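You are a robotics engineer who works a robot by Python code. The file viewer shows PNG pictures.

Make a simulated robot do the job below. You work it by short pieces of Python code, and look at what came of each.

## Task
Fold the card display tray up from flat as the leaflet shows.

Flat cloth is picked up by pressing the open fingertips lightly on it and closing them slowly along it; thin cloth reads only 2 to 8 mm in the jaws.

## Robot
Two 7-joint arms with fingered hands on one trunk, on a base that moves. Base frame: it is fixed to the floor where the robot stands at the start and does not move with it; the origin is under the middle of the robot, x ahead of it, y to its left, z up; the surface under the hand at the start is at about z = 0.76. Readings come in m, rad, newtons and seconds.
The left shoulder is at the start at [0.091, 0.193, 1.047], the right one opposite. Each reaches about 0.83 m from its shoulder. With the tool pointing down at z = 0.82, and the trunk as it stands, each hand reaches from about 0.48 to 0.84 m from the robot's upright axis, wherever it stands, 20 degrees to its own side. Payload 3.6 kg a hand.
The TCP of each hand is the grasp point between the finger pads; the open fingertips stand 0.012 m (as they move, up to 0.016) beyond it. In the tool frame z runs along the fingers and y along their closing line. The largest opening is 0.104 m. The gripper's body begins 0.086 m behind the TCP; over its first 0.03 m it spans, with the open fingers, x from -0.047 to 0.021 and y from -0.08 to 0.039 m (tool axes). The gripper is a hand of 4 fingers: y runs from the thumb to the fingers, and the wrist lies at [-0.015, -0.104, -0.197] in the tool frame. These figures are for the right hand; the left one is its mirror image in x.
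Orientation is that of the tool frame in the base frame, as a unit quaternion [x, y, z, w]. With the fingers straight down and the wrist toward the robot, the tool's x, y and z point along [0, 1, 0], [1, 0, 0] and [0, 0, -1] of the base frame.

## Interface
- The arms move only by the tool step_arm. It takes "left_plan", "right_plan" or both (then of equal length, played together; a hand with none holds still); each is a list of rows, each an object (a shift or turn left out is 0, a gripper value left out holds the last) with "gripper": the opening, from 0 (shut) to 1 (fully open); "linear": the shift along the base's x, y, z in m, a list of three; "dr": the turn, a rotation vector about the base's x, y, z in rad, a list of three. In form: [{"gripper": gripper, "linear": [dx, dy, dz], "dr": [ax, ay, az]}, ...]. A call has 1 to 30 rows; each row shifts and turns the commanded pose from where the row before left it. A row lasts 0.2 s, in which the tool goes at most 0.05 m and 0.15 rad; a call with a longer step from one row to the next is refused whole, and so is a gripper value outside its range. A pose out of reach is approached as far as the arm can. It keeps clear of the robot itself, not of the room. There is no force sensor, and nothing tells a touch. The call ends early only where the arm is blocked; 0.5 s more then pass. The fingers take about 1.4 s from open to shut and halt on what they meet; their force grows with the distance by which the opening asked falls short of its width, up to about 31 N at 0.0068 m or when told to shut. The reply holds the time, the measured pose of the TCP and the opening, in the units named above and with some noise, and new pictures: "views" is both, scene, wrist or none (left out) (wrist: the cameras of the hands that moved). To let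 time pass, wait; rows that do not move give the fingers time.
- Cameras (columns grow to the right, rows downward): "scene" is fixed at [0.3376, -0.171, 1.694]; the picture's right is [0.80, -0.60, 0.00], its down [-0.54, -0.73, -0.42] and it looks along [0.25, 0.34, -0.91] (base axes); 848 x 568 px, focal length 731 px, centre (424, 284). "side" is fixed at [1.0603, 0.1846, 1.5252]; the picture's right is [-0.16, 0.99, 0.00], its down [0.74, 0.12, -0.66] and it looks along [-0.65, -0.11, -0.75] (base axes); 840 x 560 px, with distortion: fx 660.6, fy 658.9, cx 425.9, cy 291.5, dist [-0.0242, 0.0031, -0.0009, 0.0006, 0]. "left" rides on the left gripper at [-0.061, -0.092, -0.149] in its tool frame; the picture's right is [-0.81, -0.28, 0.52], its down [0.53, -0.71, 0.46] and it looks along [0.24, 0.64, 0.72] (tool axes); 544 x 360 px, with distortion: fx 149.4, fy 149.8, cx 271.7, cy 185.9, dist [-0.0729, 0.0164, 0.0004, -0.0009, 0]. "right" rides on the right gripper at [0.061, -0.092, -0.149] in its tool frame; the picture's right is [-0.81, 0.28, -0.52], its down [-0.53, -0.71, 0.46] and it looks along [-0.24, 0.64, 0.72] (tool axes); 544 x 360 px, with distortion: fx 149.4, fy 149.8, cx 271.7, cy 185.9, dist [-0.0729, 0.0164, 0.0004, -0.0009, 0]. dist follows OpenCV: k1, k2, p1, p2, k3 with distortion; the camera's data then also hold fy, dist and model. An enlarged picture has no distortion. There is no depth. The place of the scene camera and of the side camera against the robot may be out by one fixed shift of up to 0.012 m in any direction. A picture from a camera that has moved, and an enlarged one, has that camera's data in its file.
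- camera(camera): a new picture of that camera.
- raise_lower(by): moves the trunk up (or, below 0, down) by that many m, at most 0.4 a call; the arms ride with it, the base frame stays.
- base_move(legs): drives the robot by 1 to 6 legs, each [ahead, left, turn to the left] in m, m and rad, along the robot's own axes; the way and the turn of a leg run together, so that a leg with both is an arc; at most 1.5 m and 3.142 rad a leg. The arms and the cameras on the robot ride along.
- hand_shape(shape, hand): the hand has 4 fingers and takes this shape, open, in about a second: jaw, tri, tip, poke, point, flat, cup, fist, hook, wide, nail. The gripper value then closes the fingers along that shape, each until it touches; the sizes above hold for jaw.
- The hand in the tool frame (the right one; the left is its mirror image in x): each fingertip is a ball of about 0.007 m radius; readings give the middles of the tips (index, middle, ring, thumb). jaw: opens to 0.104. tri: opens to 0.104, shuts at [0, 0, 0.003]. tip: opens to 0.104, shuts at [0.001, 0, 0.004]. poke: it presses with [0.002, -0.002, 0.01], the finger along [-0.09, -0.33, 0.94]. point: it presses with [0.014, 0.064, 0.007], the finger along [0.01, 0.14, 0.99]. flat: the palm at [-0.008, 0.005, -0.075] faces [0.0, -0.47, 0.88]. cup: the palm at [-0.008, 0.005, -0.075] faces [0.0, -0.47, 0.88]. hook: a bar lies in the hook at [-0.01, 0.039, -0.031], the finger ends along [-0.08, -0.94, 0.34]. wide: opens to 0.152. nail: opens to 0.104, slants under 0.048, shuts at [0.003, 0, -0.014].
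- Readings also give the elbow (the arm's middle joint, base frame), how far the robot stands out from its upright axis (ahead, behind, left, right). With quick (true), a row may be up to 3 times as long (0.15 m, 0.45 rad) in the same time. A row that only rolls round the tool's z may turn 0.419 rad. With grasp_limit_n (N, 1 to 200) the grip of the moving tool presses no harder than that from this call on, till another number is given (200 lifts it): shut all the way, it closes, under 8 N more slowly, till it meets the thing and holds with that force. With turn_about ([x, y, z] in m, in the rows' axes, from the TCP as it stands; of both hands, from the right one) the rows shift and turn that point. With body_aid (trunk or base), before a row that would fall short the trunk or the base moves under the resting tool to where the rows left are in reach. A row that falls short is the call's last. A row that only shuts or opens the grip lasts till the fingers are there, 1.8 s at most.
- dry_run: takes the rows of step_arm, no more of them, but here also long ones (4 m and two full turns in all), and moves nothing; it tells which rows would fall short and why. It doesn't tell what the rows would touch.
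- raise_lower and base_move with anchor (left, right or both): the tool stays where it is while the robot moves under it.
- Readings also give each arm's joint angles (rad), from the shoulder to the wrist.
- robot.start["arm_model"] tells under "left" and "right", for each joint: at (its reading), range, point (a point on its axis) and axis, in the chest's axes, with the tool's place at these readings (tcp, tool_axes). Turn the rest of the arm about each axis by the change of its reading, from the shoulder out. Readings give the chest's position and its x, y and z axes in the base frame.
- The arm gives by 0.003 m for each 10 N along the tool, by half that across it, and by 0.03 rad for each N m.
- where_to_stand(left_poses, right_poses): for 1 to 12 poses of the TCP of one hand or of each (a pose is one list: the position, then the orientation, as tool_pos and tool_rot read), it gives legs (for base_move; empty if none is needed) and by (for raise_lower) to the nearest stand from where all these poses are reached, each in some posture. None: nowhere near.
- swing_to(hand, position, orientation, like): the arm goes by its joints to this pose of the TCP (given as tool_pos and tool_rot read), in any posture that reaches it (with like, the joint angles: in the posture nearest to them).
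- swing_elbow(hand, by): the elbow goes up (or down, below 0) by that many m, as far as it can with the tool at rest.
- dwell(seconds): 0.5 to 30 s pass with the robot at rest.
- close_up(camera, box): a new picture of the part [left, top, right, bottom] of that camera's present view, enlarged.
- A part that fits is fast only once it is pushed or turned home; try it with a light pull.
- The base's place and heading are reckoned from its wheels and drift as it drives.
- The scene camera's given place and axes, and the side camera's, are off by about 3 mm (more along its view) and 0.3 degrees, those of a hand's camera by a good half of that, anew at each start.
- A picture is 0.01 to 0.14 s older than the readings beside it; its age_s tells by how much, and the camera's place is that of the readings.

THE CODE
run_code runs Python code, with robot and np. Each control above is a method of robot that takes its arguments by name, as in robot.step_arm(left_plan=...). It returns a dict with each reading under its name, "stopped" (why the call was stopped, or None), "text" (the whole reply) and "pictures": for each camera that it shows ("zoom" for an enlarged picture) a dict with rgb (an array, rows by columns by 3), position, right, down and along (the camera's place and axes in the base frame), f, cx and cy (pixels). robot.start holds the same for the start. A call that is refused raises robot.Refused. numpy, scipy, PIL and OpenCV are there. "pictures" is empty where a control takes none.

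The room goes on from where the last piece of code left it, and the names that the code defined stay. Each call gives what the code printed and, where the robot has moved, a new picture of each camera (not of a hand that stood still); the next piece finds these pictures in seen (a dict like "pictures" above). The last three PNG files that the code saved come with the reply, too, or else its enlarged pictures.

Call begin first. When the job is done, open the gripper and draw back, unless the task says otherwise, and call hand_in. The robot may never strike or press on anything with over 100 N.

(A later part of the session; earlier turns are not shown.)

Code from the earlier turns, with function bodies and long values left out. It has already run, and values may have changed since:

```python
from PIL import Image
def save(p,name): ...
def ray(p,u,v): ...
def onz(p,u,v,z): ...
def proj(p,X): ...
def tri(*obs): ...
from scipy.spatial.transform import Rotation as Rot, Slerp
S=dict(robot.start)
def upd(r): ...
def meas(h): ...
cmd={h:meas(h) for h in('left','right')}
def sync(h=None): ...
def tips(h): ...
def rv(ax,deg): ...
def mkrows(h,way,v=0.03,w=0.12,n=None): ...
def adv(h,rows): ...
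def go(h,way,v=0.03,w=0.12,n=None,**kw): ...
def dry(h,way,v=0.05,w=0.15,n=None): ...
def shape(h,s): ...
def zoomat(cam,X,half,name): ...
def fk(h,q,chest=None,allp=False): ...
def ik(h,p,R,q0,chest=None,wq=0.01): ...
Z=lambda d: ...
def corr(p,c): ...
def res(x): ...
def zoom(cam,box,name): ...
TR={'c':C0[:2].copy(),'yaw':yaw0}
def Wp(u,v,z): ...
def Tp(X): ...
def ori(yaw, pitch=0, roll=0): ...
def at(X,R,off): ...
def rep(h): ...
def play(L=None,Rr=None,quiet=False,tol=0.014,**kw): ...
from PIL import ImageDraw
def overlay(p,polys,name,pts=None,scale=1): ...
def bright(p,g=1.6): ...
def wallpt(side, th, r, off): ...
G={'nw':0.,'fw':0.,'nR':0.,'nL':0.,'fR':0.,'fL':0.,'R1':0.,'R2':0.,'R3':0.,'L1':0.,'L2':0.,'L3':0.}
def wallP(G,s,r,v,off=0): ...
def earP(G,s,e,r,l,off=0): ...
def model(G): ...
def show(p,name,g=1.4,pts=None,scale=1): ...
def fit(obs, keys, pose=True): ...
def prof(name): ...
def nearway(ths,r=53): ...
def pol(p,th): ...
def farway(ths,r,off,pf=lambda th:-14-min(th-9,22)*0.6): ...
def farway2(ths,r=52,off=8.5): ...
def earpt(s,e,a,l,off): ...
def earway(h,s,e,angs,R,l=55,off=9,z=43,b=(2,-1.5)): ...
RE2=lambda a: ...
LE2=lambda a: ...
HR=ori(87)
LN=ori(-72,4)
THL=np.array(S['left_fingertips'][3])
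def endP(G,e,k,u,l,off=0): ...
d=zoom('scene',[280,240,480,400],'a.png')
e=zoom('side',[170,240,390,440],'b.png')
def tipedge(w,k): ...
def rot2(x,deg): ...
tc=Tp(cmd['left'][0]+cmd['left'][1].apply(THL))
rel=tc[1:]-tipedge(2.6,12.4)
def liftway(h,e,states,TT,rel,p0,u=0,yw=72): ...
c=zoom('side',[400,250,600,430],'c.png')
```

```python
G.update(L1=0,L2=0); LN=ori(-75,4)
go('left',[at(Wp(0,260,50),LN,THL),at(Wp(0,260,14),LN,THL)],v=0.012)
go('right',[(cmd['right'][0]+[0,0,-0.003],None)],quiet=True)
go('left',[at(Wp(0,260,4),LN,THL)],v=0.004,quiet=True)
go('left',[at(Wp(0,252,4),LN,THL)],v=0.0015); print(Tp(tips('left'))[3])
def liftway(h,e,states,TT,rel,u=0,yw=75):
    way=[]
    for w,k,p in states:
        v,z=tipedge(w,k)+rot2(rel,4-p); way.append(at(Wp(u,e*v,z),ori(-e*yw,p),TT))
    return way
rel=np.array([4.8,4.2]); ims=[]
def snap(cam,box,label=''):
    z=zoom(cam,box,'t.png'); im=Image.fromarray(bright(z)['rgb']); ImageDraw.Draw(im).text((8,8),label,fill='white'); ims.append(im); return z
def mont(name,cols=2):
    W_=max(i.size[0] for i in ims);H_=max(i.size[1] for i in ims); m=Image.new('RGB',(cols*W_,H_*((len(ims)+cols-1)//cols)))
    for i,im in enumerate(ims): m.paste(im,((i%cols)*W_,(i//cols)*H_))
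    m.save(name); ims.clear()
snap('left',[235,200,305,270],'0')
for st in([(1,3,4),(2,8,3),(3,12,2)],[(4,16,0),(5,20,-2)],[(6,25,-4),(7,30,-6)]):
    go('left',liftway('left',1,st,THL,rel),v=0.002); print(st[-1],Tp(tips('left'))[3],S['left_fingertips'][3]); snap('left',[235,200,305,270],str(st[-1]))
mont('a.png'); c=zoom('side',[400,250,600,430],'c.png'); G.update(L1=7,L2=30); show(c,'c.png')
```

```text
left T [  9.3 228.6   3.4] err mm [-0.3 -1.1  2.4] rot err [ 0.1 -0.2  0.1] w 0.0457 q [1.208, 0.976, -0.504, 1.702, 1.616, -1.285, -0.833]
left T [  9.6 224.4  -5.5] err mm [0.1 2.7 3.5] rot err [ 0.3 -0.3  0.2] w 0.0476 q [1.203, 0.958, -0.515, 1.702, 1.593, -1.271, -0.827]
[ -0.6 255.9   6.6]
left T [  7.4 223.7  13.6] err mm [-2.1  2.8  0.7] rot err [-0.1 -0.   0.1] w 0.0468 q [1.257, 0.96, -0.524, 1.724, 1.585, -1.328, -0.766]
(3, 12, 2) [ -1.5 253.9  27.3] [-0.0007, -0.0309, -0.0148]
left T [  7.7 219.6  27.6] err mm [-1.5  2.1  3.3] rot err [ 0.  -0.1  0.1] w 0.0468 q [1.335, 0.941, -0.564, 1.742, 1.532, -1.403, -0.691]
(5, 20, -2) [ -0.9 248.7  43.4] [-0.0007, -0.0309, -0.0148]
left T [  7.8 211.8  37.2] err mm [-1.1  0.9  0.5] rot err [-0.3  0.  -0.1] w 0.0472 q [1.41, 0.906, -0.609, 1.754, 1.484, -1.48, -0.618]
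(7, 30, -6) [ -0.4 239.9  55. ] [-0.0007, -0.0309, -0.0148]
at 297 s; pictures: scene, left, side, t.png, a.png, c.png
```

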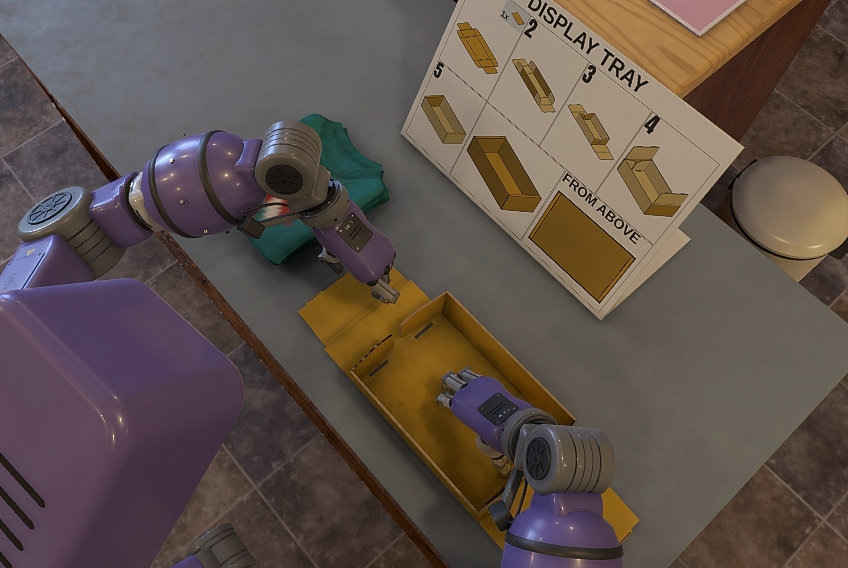

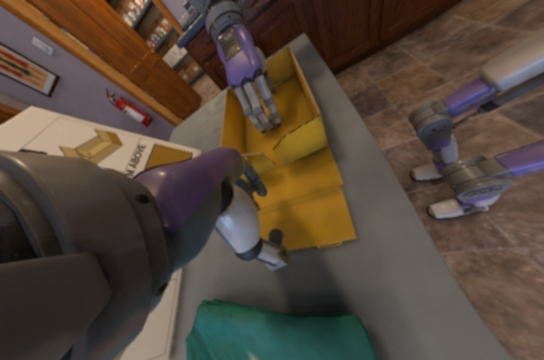

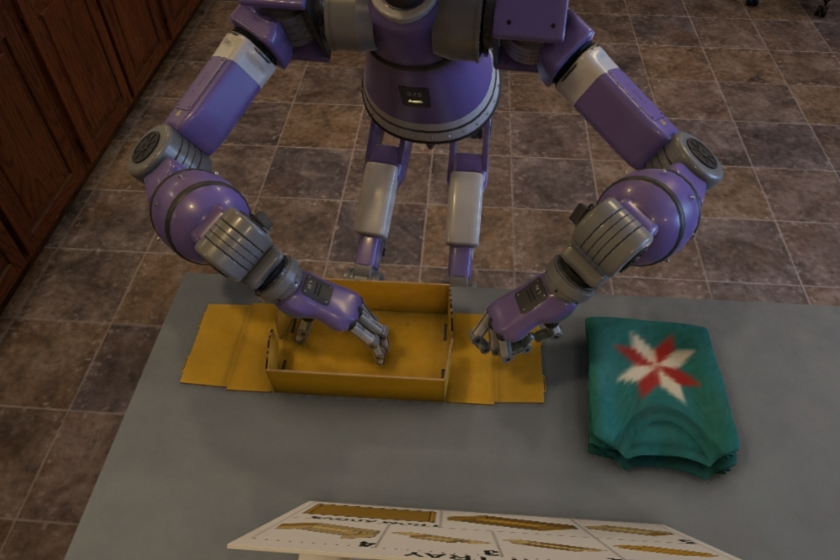

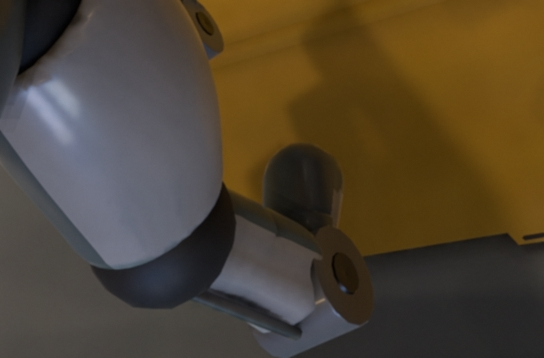

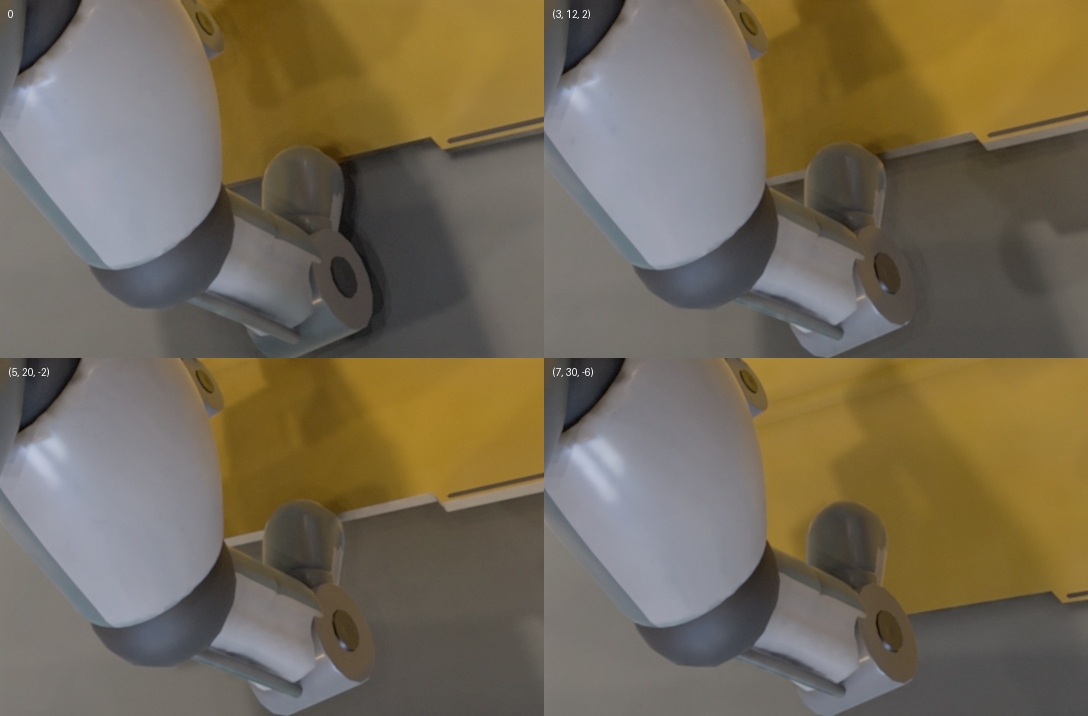

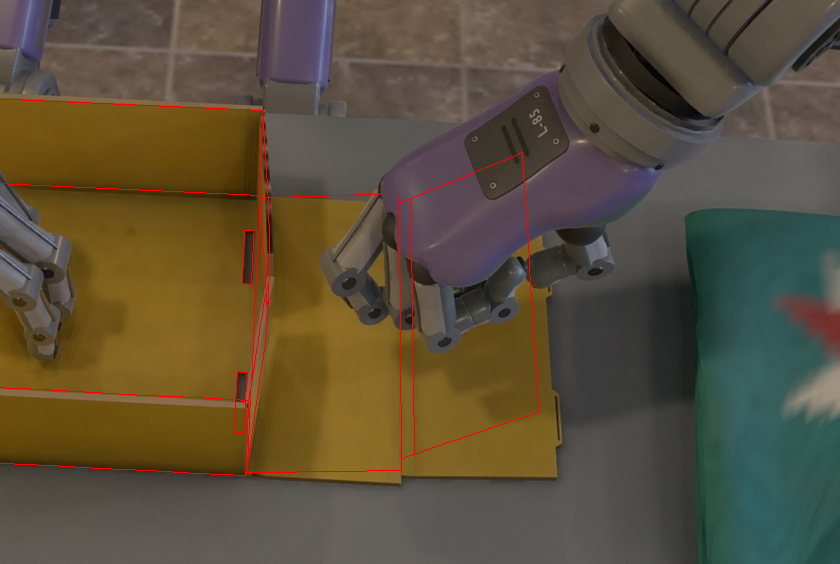

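```python
def tipedge(w,k,r=60):
    w,s,f=np.radians([w,w+k/2,w+k]); return np.array([116+66*np.cos(w)+6.5*np.cos(s)+r*np.cos(f),2+66*np.sin(w)+6.5*np.sin(s)+r*np.sin(f)])
G.update(L1=0,L2=0)
go('left',[at(Wp(0,260,50),LN,THL),at(Wp(0,260,14),LN,THL)],v=0.012)
go('left',[at(Wp(0,260,4),LN,THL)],v=0.004,quiet=True)
go('left',[at(Wp(0,252,4),LN,THL)],v=0.0015); print(Tp(tips('left'))[3])
rel=np.array([4.8,4.2])
for st in([(1,3,4),(1.5,8,4),(2,14,4),(2,20,4)],[(2,25,4),(2,30,3)],[(2,35,2),(2,40,1)],[(2.5,45,0),(3,50,-1)]):
    go('left',liftway('left',1,st,THL,rel),v=0.002); print(st[-1],Tp(tips('left'))[3],S['left_fingertips'][3]); snap('left',[235,200,305,270],str(st[-1]))
mont('a.png'); c=zoom('side',[400,250,600,430],'c.png'); G.update(L1=3,L2=25,L3=25); show(c,'c.png')
```

```text
left T [  8.4 230.9   2.8] err mm [-1.2  1.2  1.8] rot err [ 0.1 -0.2  0.2] w 0.0472 q [1.206, 0.977, -0.51, 1.696, 1.621, -1.279, -0.838]
left T [  9.2 224.5  -4.3] err mm [-0.4  2.8  4.7] rot err [ 0.2 -0.   0.2] w 0.0477 q [1.201, 0.958, -0.522, 1.696, 1.597, -1.267, -0.831]
[ -0.7 256.1   6.7]
left T [  8.6 219.7  21.7] err mm [-1.   1.3  2.4] rot err [ 0.2 -0.   0.2] w 0.0476 q [1.248, 0.967, -0.51, 1.728, 1.611, -1.312, -0.777]
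(2, 20, 4) [ -1.3 251.3  32.7] [-0.0012, -0.0323, -0.0132]
left T [  8.4 218.7  31.7] err mm [-1.1  5.   3. ] rot err [-0.1 -0.1  0.1] w 0.0473 q [1.281, 0.96, -0.518, 1.74, 1.602, -1.34, -0.742]
(2, 30, 3) [  0.5 249.3  44.9] [0.0003, -0.0308, -0.0149]
left T [  8.1 210.6  40.3] err mm [-1.3  3.1  3.6] rot err [0.3 0.  0. ] w 0.0468 q [1.335, 0.941, -0.546, 1.754, 1.564, -1.384, -0.686]
(2, 40, 1) [ -1.1 240.3  55.4] [-0.0011, -0.0309, -0.0155]
left T [  7.2 199.   49.5] err mm [-2.  -0.   4.2] rot err [-0.3 -0.1 -0.1] w 0.0468 q [1.379, 0.915, -0.571, 1.766, 1.538, -1.421, -0.632]
(3, 50, -1) [ -1.8 228.4  65.4] [-0.0011, -0.0309, -0.0155]
at 310 s; pictures: scene, left, side, t.png, a.png, c.png
```

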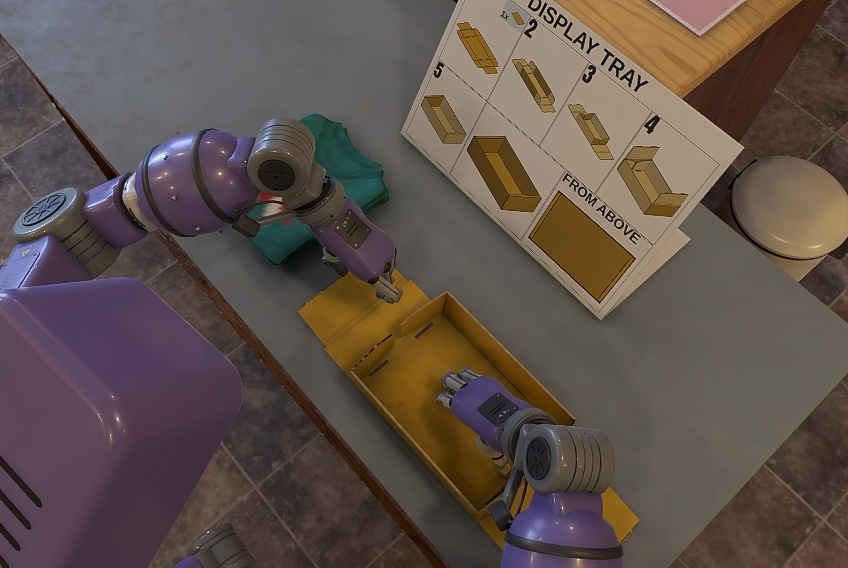

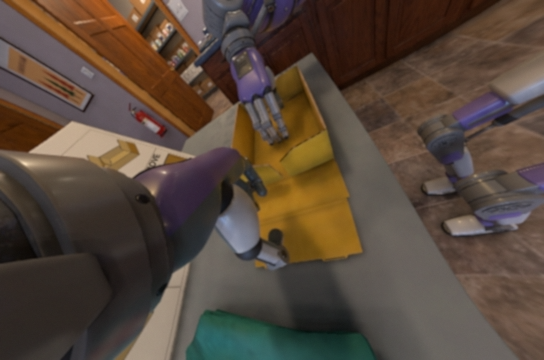

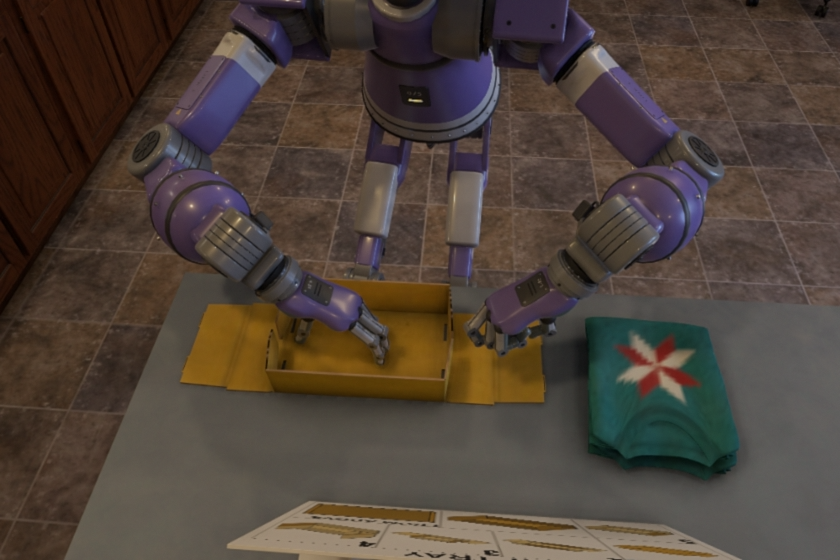

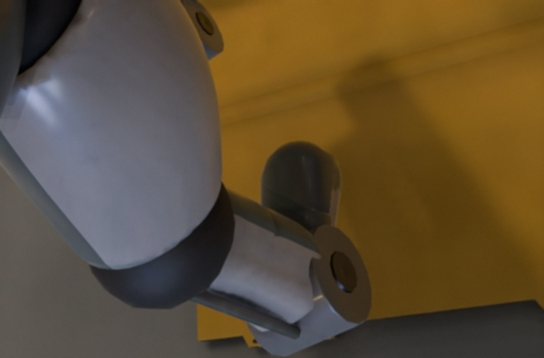

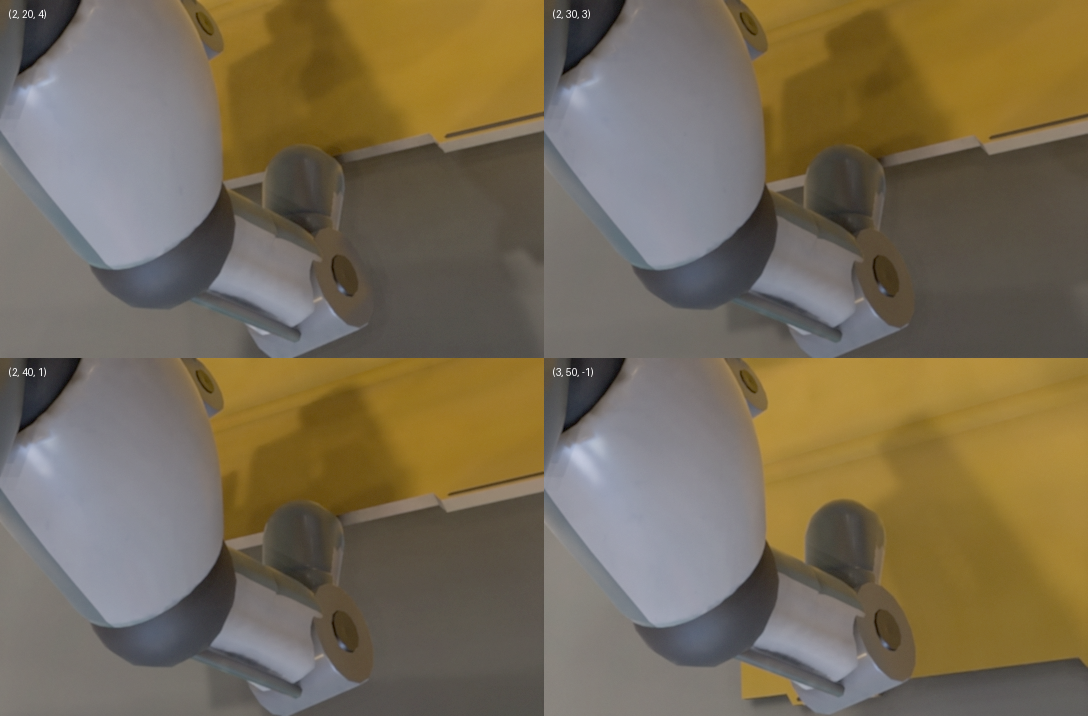

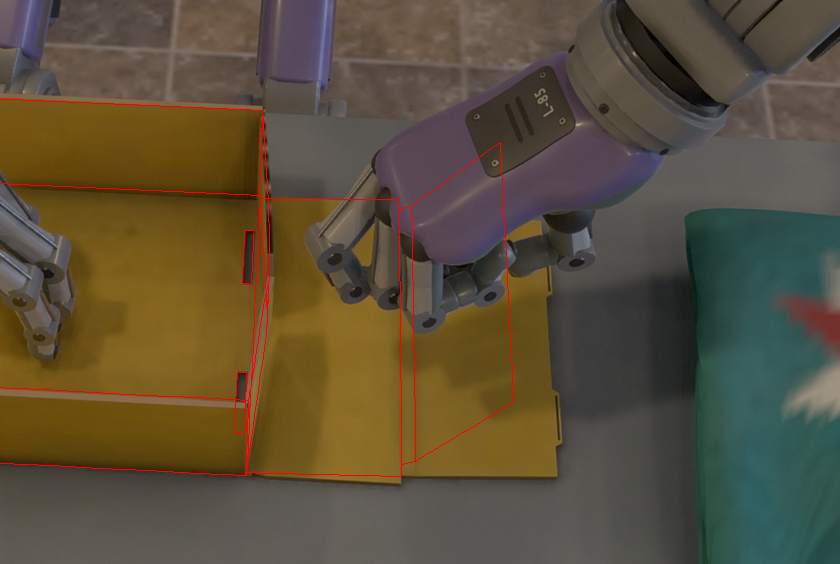

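```python
def resync(h,n=4):
    P=[];Q=[]
    for i in range(n):
        upd(robot.dwell(seconds=0.5)); P.append(meas(h)[0]); Q.append(meas(h)[1].as_quat())
    print('resync',h,np.round(Z(-TR['yaw']).apply(np.array(P)-cmd[h][0])*1000,1).tolist())
    cmd[h]=(np.mean(P,0),Rot.from_quat(Q).mean())
G.update(L1=0,L2=0,L3=0)
go('left',[at(Wp(0,260,50),LN,THL),at(Wp(0,261,18),LN,THL)],v=0.012); resync('left')
go('left',[at(Wp(0,261,5.5),LN,THL)],v=0.004,quiet=True)
go('left',[at(Wp(0,253,5.5),LN,THL)],v=0.0015); print(Tp(tips('left'))[3])
def liftway(h,e,states,TT,pre=3.0,u=0,yw=75):
    way=[]
    for w,k,p in states:
        v,z=tipedge(w,k)+rot2((7.5,4.8),4-p)-rot2((pre,0),w+k); way.append(at(Wp(u,e*v,z),ori(-e*yw,p),TT))
    return way
for st in([(0,3,4),(0,8,4),(0,14,4),(0,20,4),(0,25,4),(0,30,4)],[(0,35,4),(0,40,4),(0,45,4)],[(0,50,4),(0,55,4),(0,60,4)],[(0,65,4),(0,70,4),(0,75,4)]):
    go('left',liftway('left',1,st,THL),v=0.002); print(st[-1],Tp(tips('left'))[3],S['left_fingertips'][3]); snap('side',[400,260,600,420],str(st[-1]))
mont('a.png'); c=zoom('side',[400,250,600,430],'c.png'); G.update(L1=0,L2=37,L3=38); show(c,'c.png')
```

```text
left T [  9.9 233.6   7.7] err mm [0.3 3.  2.7] rot err [ 0.1  0.2 -0.2] w 0.0469 q [1.21, 0.97, -0.494, 1.693, 1.62, -1.304, -0.838]
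resync left [[0.2, 3.0, 2.8], [0.2, 3.1, 2.9], [0.2, 3.2, 2.9], [0.2, 3.1, 2.9]]
left T [  7.6 223.6  -5.1] err mm [-2.   0.9  2.4] rot err [ 0.1 -0.2  0.3] w 0.0478 q [1.192, 0.949, -0.504, 1.696, 1.59, -1.274, -0.831]
[ -2.5 254.9   6.3]
left T [  8.5 217.   23.4] err mm [-1.1  2.2 -0.6] rot err [ 0.1 -0.1  0.2] w 0.0475 q [1.262, 0.965, -0.522, 1.733, 1.613, -1.309, -0.763]
(0, 30, 4) [ -1.5 248.3  34.8] [-0.0014, -0.032, -0.0137]
left T [  7.1 208.8  37.2] err mm [-2.5  3.3  0.6] rot err [ 0.1 -0.1  0.2] w 0.047 q [1.297, 0.953, -0.527, 1.752, 1.604, -1.332, -0.721]
(0, 45, 4) [ -1.6 239.3  50.2] [-0.0004, -0.0308, -0.0152]
left T [  7.9 194.5  47.9] err mm [-1.7  1.2  1.5] rot err [ 0.1 -0.2  0.2] w 0.0468 q [1.333, 0.93, -0.539, 1.773, 1.585, -1.349, -0.665]
(0, 60, 4) [ -0.9 225.1  60.9] [-0.0004, -0.0308, -0.0152]
left T [  8.  179.2  55.9] err mm [-1.6  0.2  3.1] rot err [ 0.1 -0.2  0.2] w 0.0467 q [1.36, 0.904, -0.555, 1.792, 1.562, -1.356, -0.616]
(0, 75, 4) [ -0.8 209.8  68.9] [-0.0004, -0.0308, -0.0152]
at 327 s; pictures: scene, left, side, t.png, a.png, c.png
```

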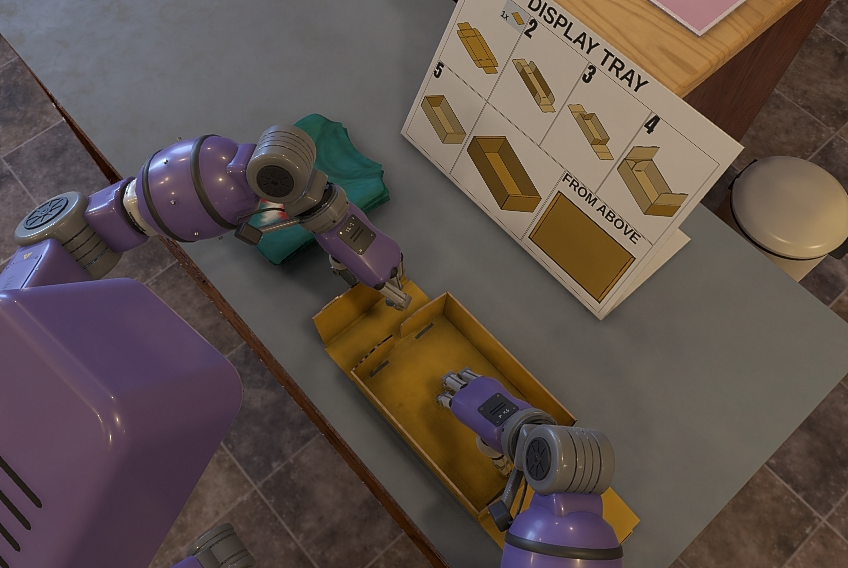

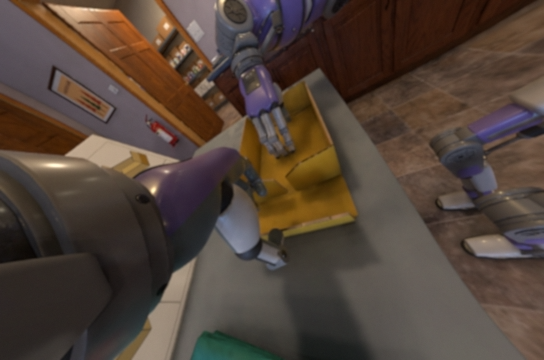

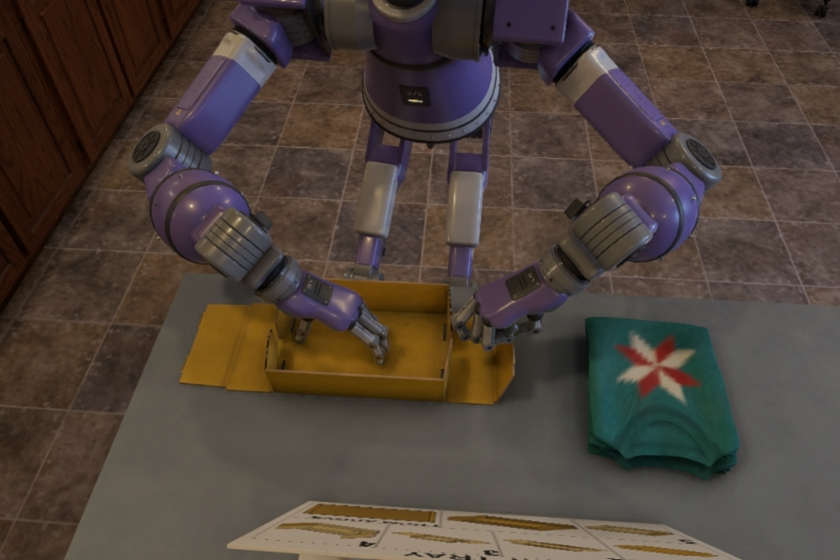

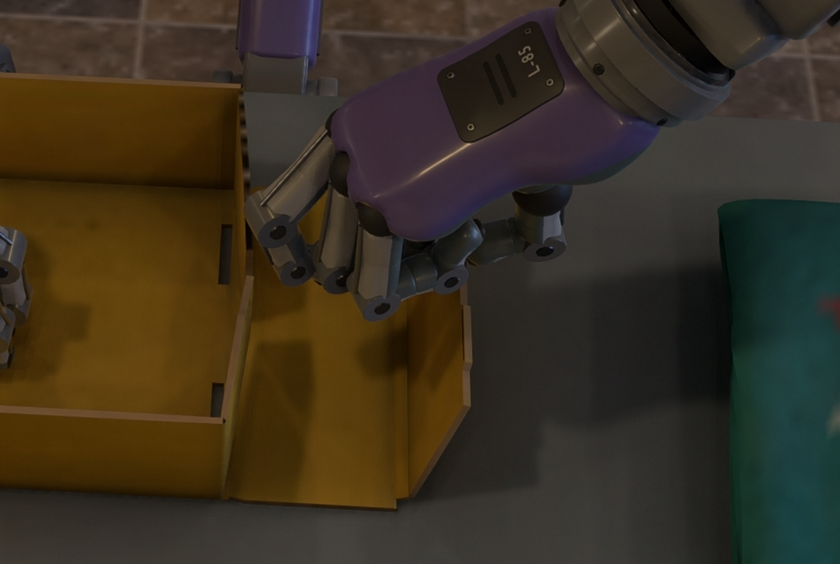

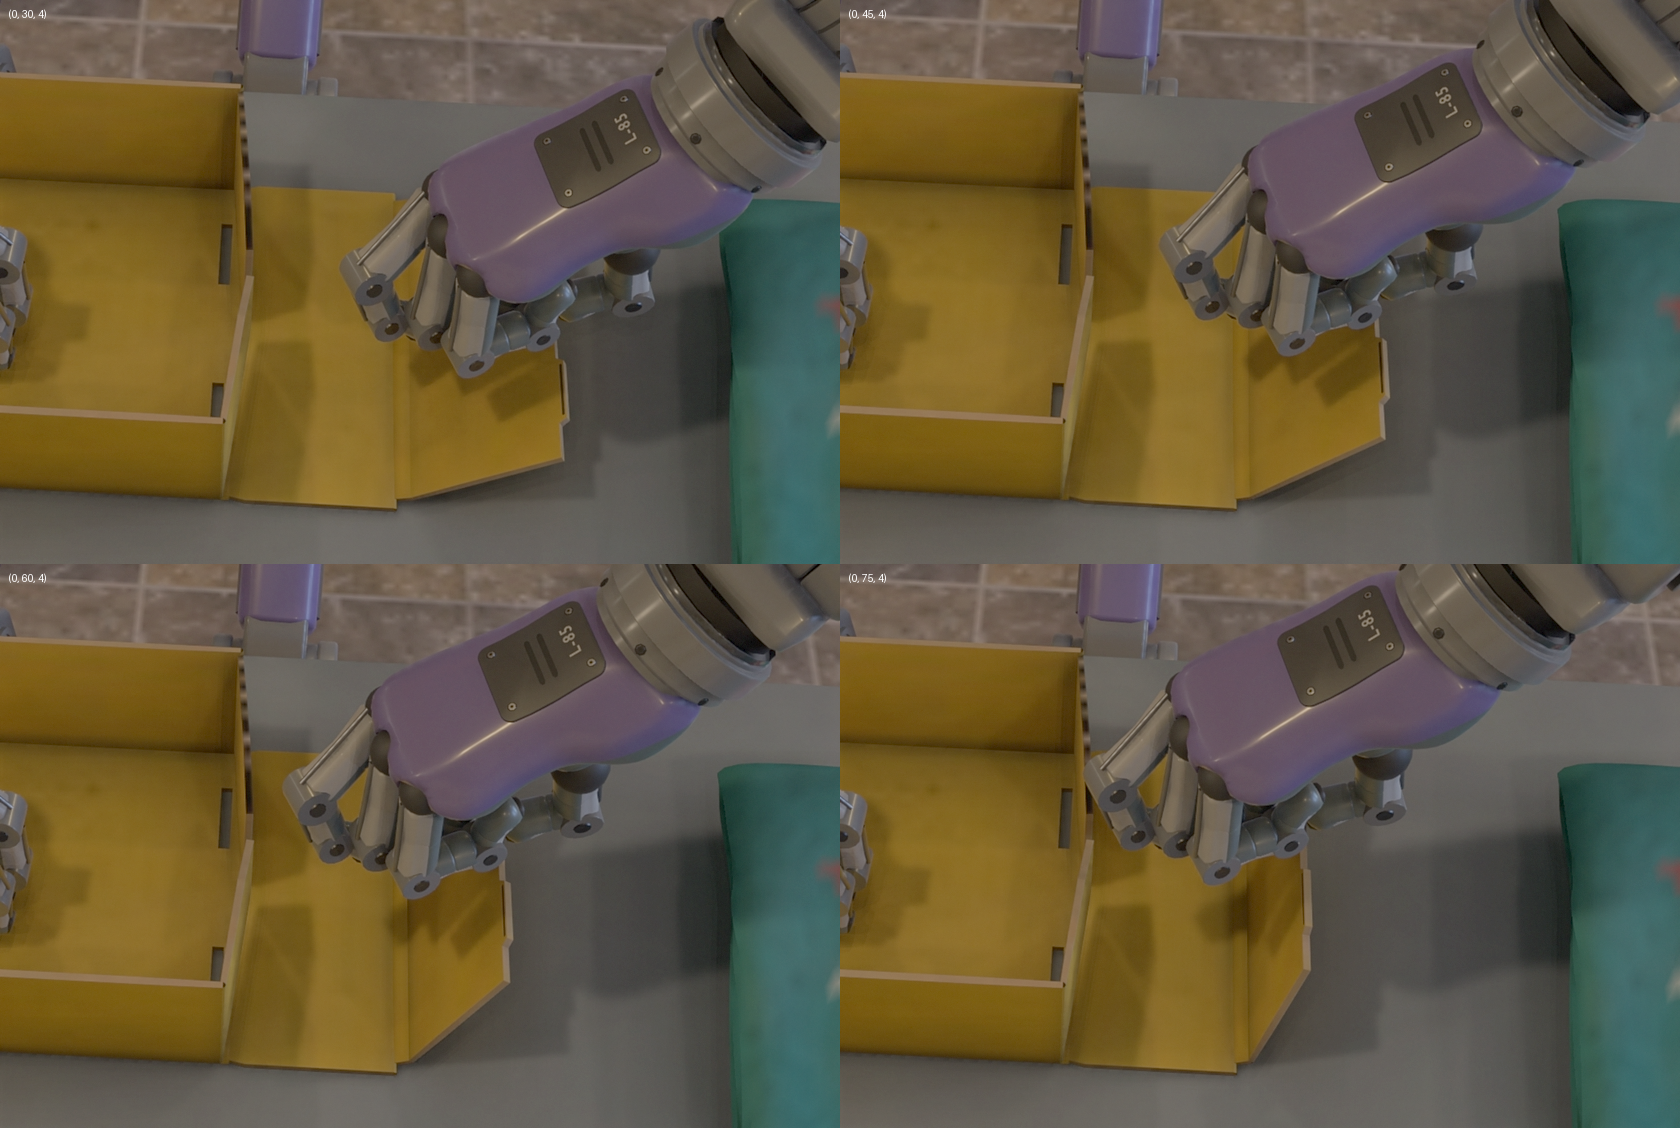

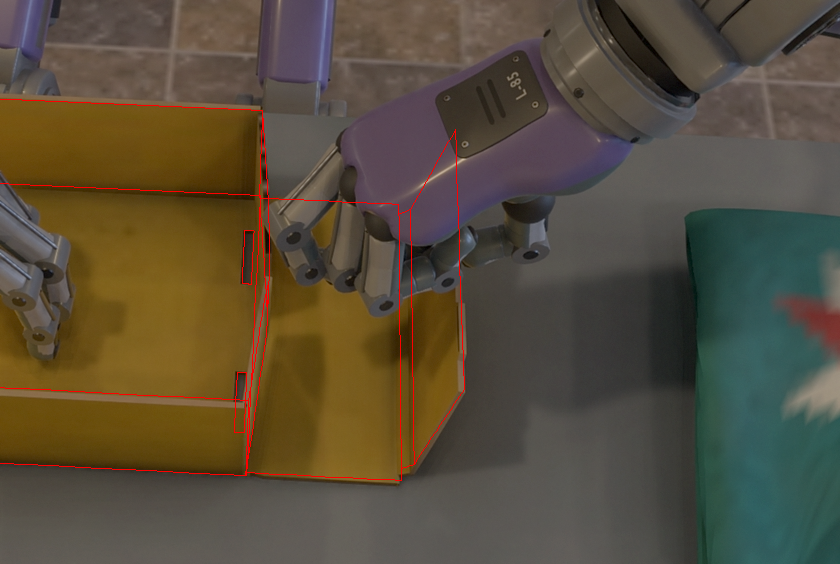

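```python
go('left',liftway('left',1,[(0,80,5),(0,85,6),(0,90,8),(0,95,9),(0,100,10),(0,105,11),(0,110,12)],THL,pre=4.5),v=0.003)
snap('side',[400,260,600,420],'110')
go('left',liftway('left',1,[(0,k,12-(110-k)*0.12) for k in range(100,39,-10)],THL,pre=3.5),v=0.005)
snap('side',[400,260,600,420],'40')
p,R=cmd['left']; go('left',[(p+Z(TR['yaw']).apply([0,0.015,0.005]),R),(p+Z(TR['yaw']).apply([0,0.04,0.07]),ori(-80,20))],v=0.012)
mont('a.png'); c=zoom('side',[400,250,600,430],'c.png'); b=zoom('scene',[280,240,480,400],'b.png'); G.update(L1=0,L2=28,L3=28); show(c,'c.png'); show(b,'b.png')
```

```text
left T [  8.9 142.9  54.4] err mm [-1.  -0.2 -0.3] rot err [-0.4  0.  -0.1] w 0.0475 q [1.285, 0.857, -0.515, 1.815, 1.588, -1.237, -0.639]
left T [  8.3 206.7  31.6] err mm [-1.3 -2.  -0.6] rot err [-0.6 -0.   0.3] w 0.0473 q [1.276, 0.946, -0.517, 1.751, 1.595, -1.328, -0.724]
left T [  8.5 248.6 102.5] err mm [-1.   0.   0.3] rot err [-0.3 -0.2  0.4] w 0.0473 q [1.216, 1.03, -0.302, 1.623, 1.972, -1.381, -0.997]
at 336 s; pictures: scene, left, side, a.png, c.png, b.png
```

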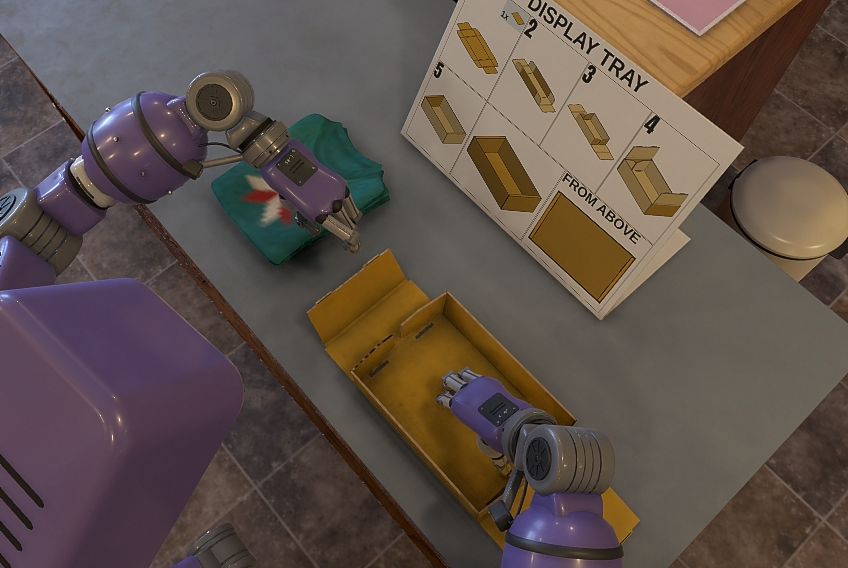

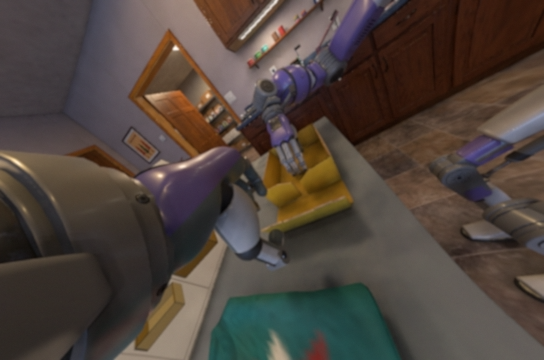

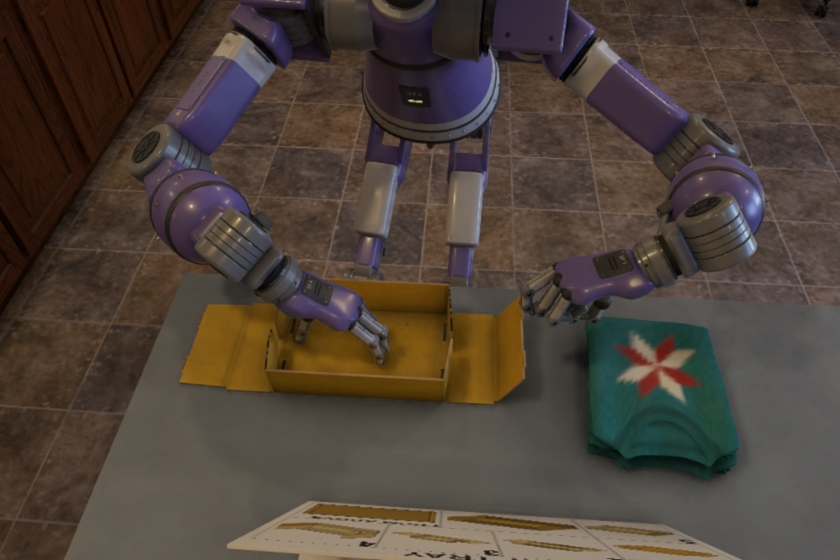

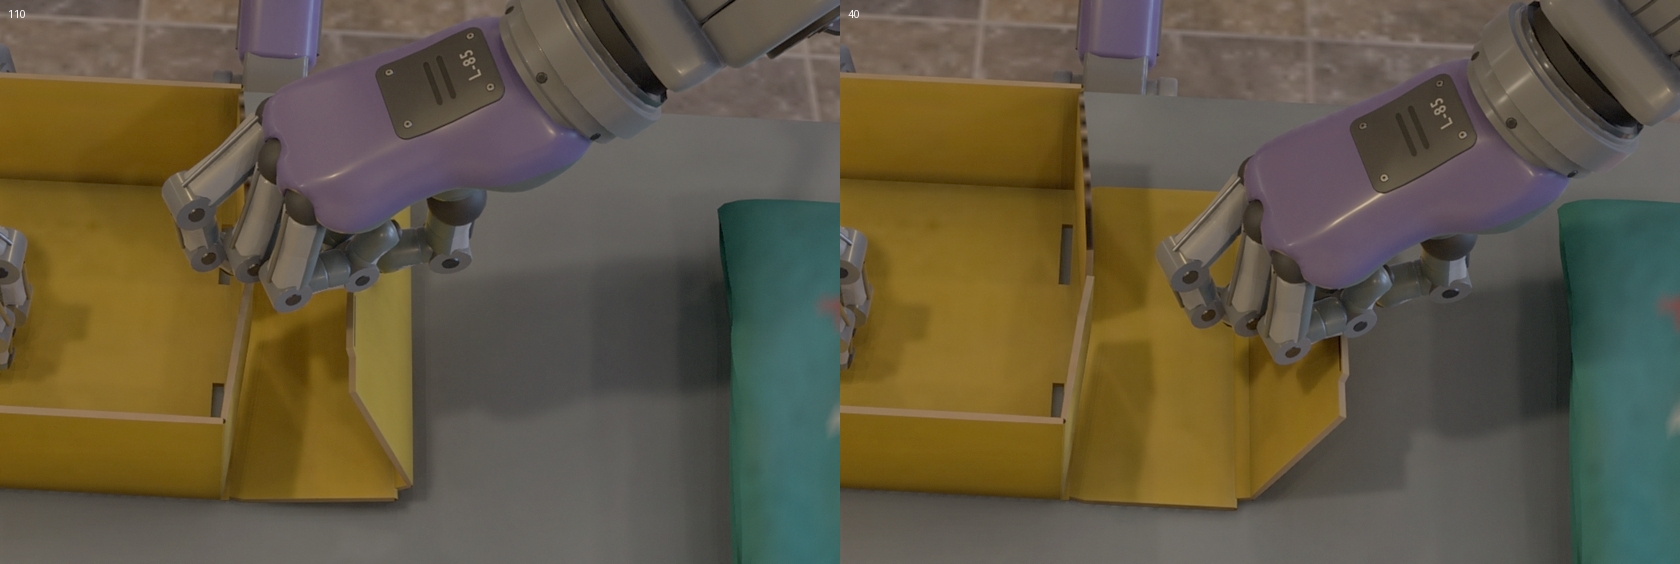

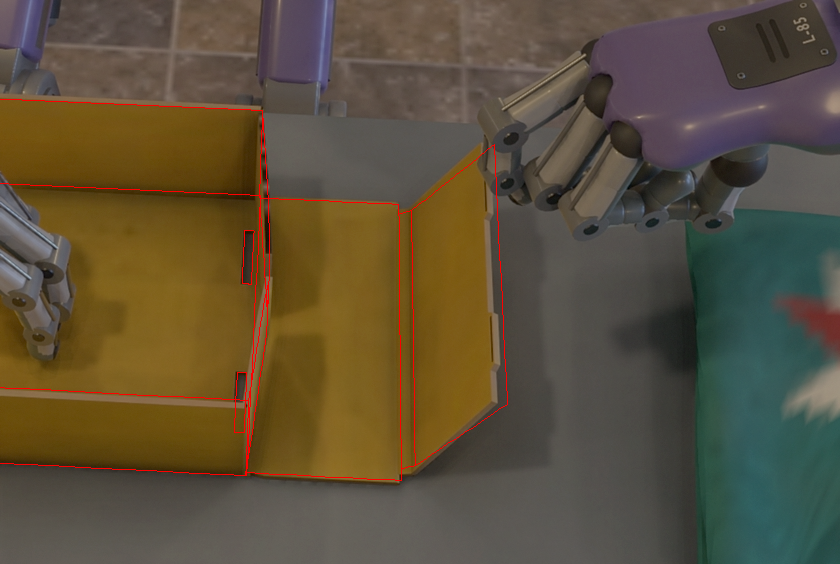

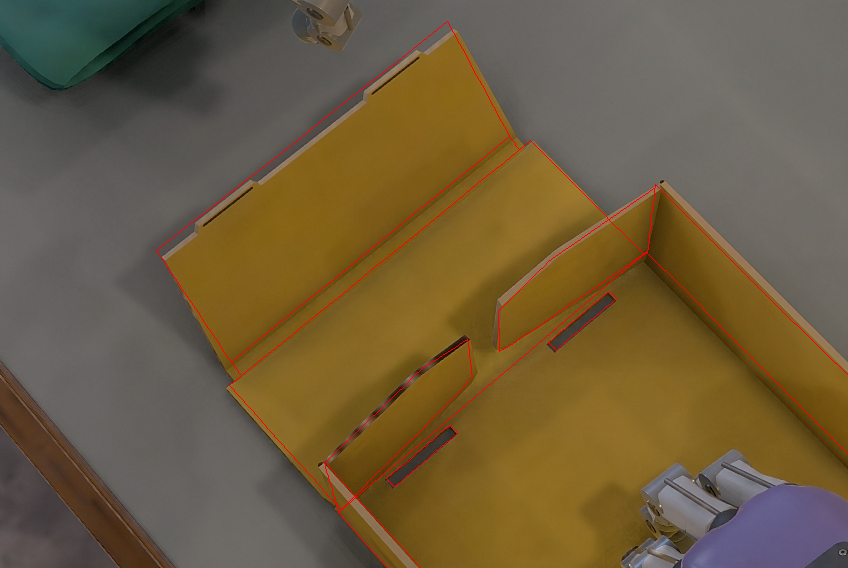

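```python
G.update(L2=31,L3=31)
p,R=cmd['right']; go('right',[(Wp(-8,-40,25),HR)],v=0.006); resync('right',2)
go('right',[(Wp(-8,5,25),HR)],v=0.015); go('right',[(Wp(-8,5,4),HR)],v=0.005); print(Tp(tips('right')))
def flappt(w,k,r,off=1.2):
    return tipedge(w,k,r)+rot2((0,-off),w+k)
JW=np.array([0,0,0.003])
def pinchpose(e,w,k,r,pitch,u=-8,yw=87):
    v,z=flappt(w,k,r); return at(Wp(u,e*v,z),ori(-e*yw,pitch),JW)
go('left',[pinchpose(1,0,62,135,28)],v=0.02); shape('left','jaw'); go('left',[(None,None,0.33)],quiet=True); resync('left',2)
print(dry('left',[pinchpose(1,0,62,45,28),pinchpose(1,45,40,45,5),pinchpose(1,90,18,45,-12)],n=1))
go('left',[pinchpose(1,0,62,70,28)],v=0.015); go('left',[pinchpose(1,0,62,45,28)],v=0.006); print(Tp(tips('left')))
a=zoom('left',[190,130,340,280],'a.png'); c=zoom('side',[400,250,600,430],'c.png'); show(c,'c.png')
```

```text
right T [ -6.6 -39.1  24.6] err mm [ 1.4  0.9 -0.4] rot err [-0.   0.2 -0. ] w 0.1046 q [1.658, 0.515, -0.983, 1.576, 1.536, -1.37, -0.742]
resync right [[1.6, 0.8, -0.9], [0.6, 1.6, -1.4]]
right T [-8.8  4.  27.1] err mm [-0.8 -1.   2.1] rot err [0.2 0.  0.2] w 0.1046 q [1.67, 0.426, -1.009, 1.571, 1.48, -1.349, -0.667]
right T [-9.3  6.1 11.1] err mm [-1.3  1.1  7.1] rot err [ 1.2 -0.7  0.2] w 0.1036 q [1.635, 0.428, -1.012, 1.567, 1.461, -1.311, -0.695]
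[[-11.1  65.3   9.4]
 [  5.6  64.5   9.4]
 [ 20.6  65.1  12.2]
 [-12.8 -53.7   8.6]]
left T [-10.2 251.6 126. ] err mm [-2.2 -1.8 -0.6] rot err [-0.4 -0.2  0.5] w 0.0473 q [1.187, 1.016, -0.223, 1.562, 2.142, -1.489, -1.121]
left jaw [[-0.0056, 0.0562, 0.0035], [0.0109, 0.0574, 0.0037], [0.0268, 0.0518, 0.0023], [-0.0014, -0.0585, 0.0029]] 0.0956
resync left [[-2.0, -2.0, -0.7], [-2.0, -2.1, -0.7]]
every row is in reach
left fingertips at the last pose, as now bent (base frame): [[0.51, 0.089, 0.873], [0.527, 0.092, 0.873], [0.543, 0.092, 0.876], [0.509, 0.137, 0.884]]
left T [ -8.  223.   69.2] err mm [ 0.1  0.1 -0. ] rot err [-0.1  0.2 -0.1] w 0.0347 q [1.117, 0.934, -0.267, 1.562, 2.059, -1.422, -1.185]
left T [ -6.8 211.1  47.4] err mm [ 1.3 -0.1  0.2] rot err [ 0.   0.2 -0.1] w 0.0347 q [1.096, 0.911, -0.304, 1.557, 2.039, -1.381, -1.22]
[[-11.4 187.6  55.4]
 [  5.5 188.7  55.1]
 [ 21.3 190.9  59.3]
 [ -7.5 231.4  33.4]]
at 350 s; pictures: scene, right, left, side, a.png, c.png
```

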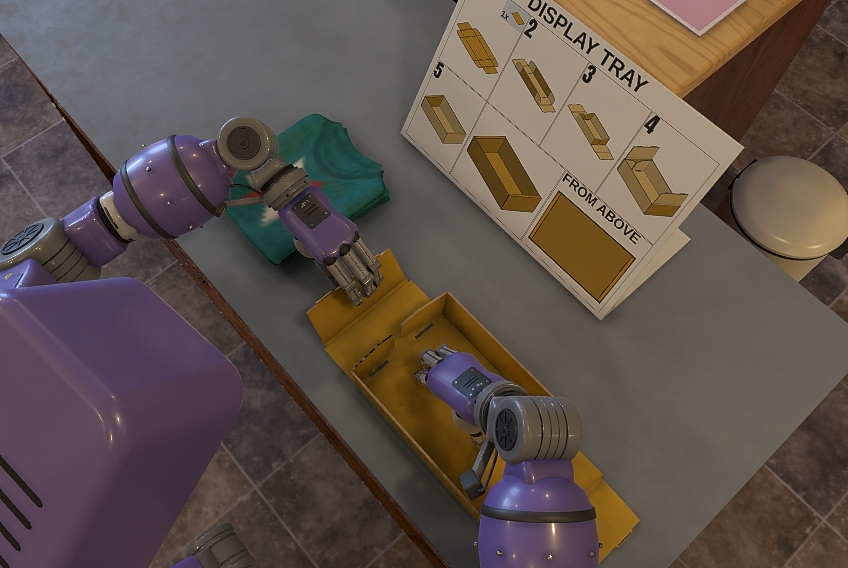

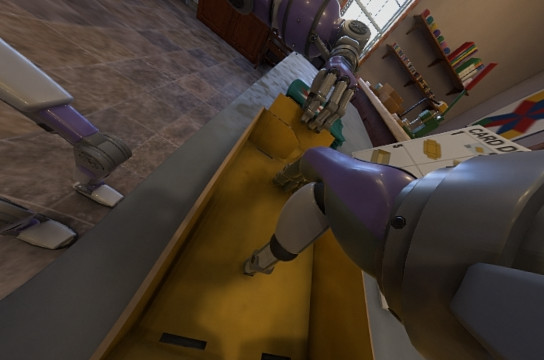

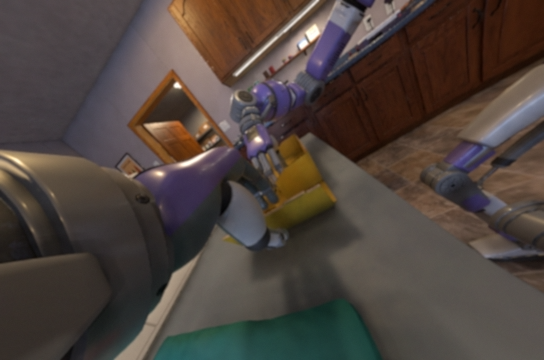

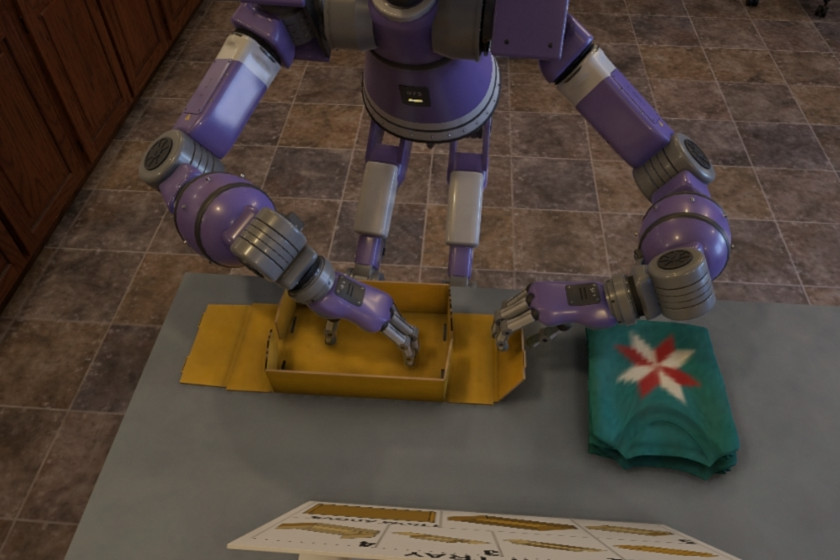

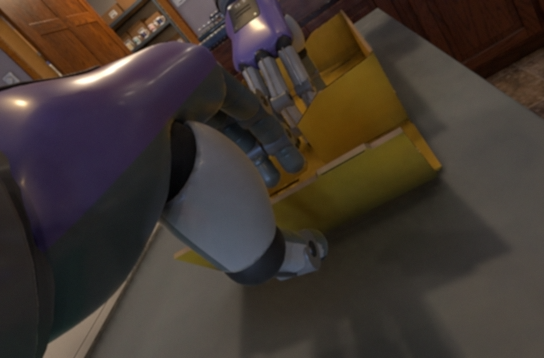

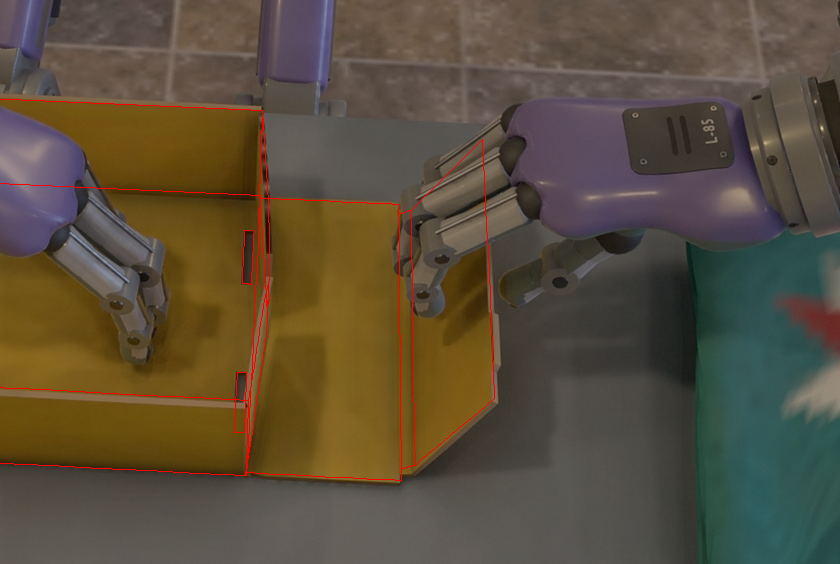

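```python
go('left',[(None,None,0.0)],grasp_limit_n=20); upd(robot.dwell(seconds=0.5)); rep('left'); print(Tp(tips('left')))
def raisestates(w0,w1,k0=62,k1=18,step=5):
    out=[]
    for w in list(np.arange(w0,w1,step))+[w1]:
        k=k0+(k1-k0)*min(w/90,1); out.append((w,k,90-(w+k)+min(w/90,1)*6))
    return out
go('left',[pinchpose(1,w,k,45,p) for w,k,p in raisestates(5,45)],v=0.005); rep('right')
w,k,p=raisestates(45,45)[-1]; G.update(L1=w,L2=k/2,L3=k/2)
c=zoom('side',[380,230,580,420],'c.png'); show(c,'c.png'); b=zoom('scene',[280,240,480,400],'b.png'); show(b,'b.png')
```

```text
left T [ -8.2 212.3  45.9] err mm [-0.2  1.2 -1.3] rot err [ 0.   0.2 -0.1] w 0.0 q [1.093, 0.911, -0.302, 1.56, 2.04, -1.379, -1.222]
left T [ -6.6 210.   47.3] err mm [ 1.5 -1.1  0.1] rot err [-0.2 -0.  -0.3] w 0.0 q [1.096, 0.909, -0.304, 1.557, 2.04, -1.382, -1.223]
[[-13.9 206.4  43.9]
 [  4.  206.3  46.5]
 [ 21.3 208.3  47.9]
 [ -8.2 218.5  39.2]]
left T [ -8.  172.1 101.5] err mm [-0.   1.2 -0.8] rot err [-0.1  0.2 -0.2] w 0.0 q [1.445, 0.876, -0.522, 1.751, 1.745, -1.496, -0.768]
right T [-8.4  8.1 12.2] err mm [-0.4  3.1  8.2] rot err [ 1.  -0.7  0.3] w 0.0963 q [1.635, 0.424, -1.014, 1.562, 1.461, -1.312, -0.7]
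at 360 s; pictures: scene, left, side, c.png, b.png
```

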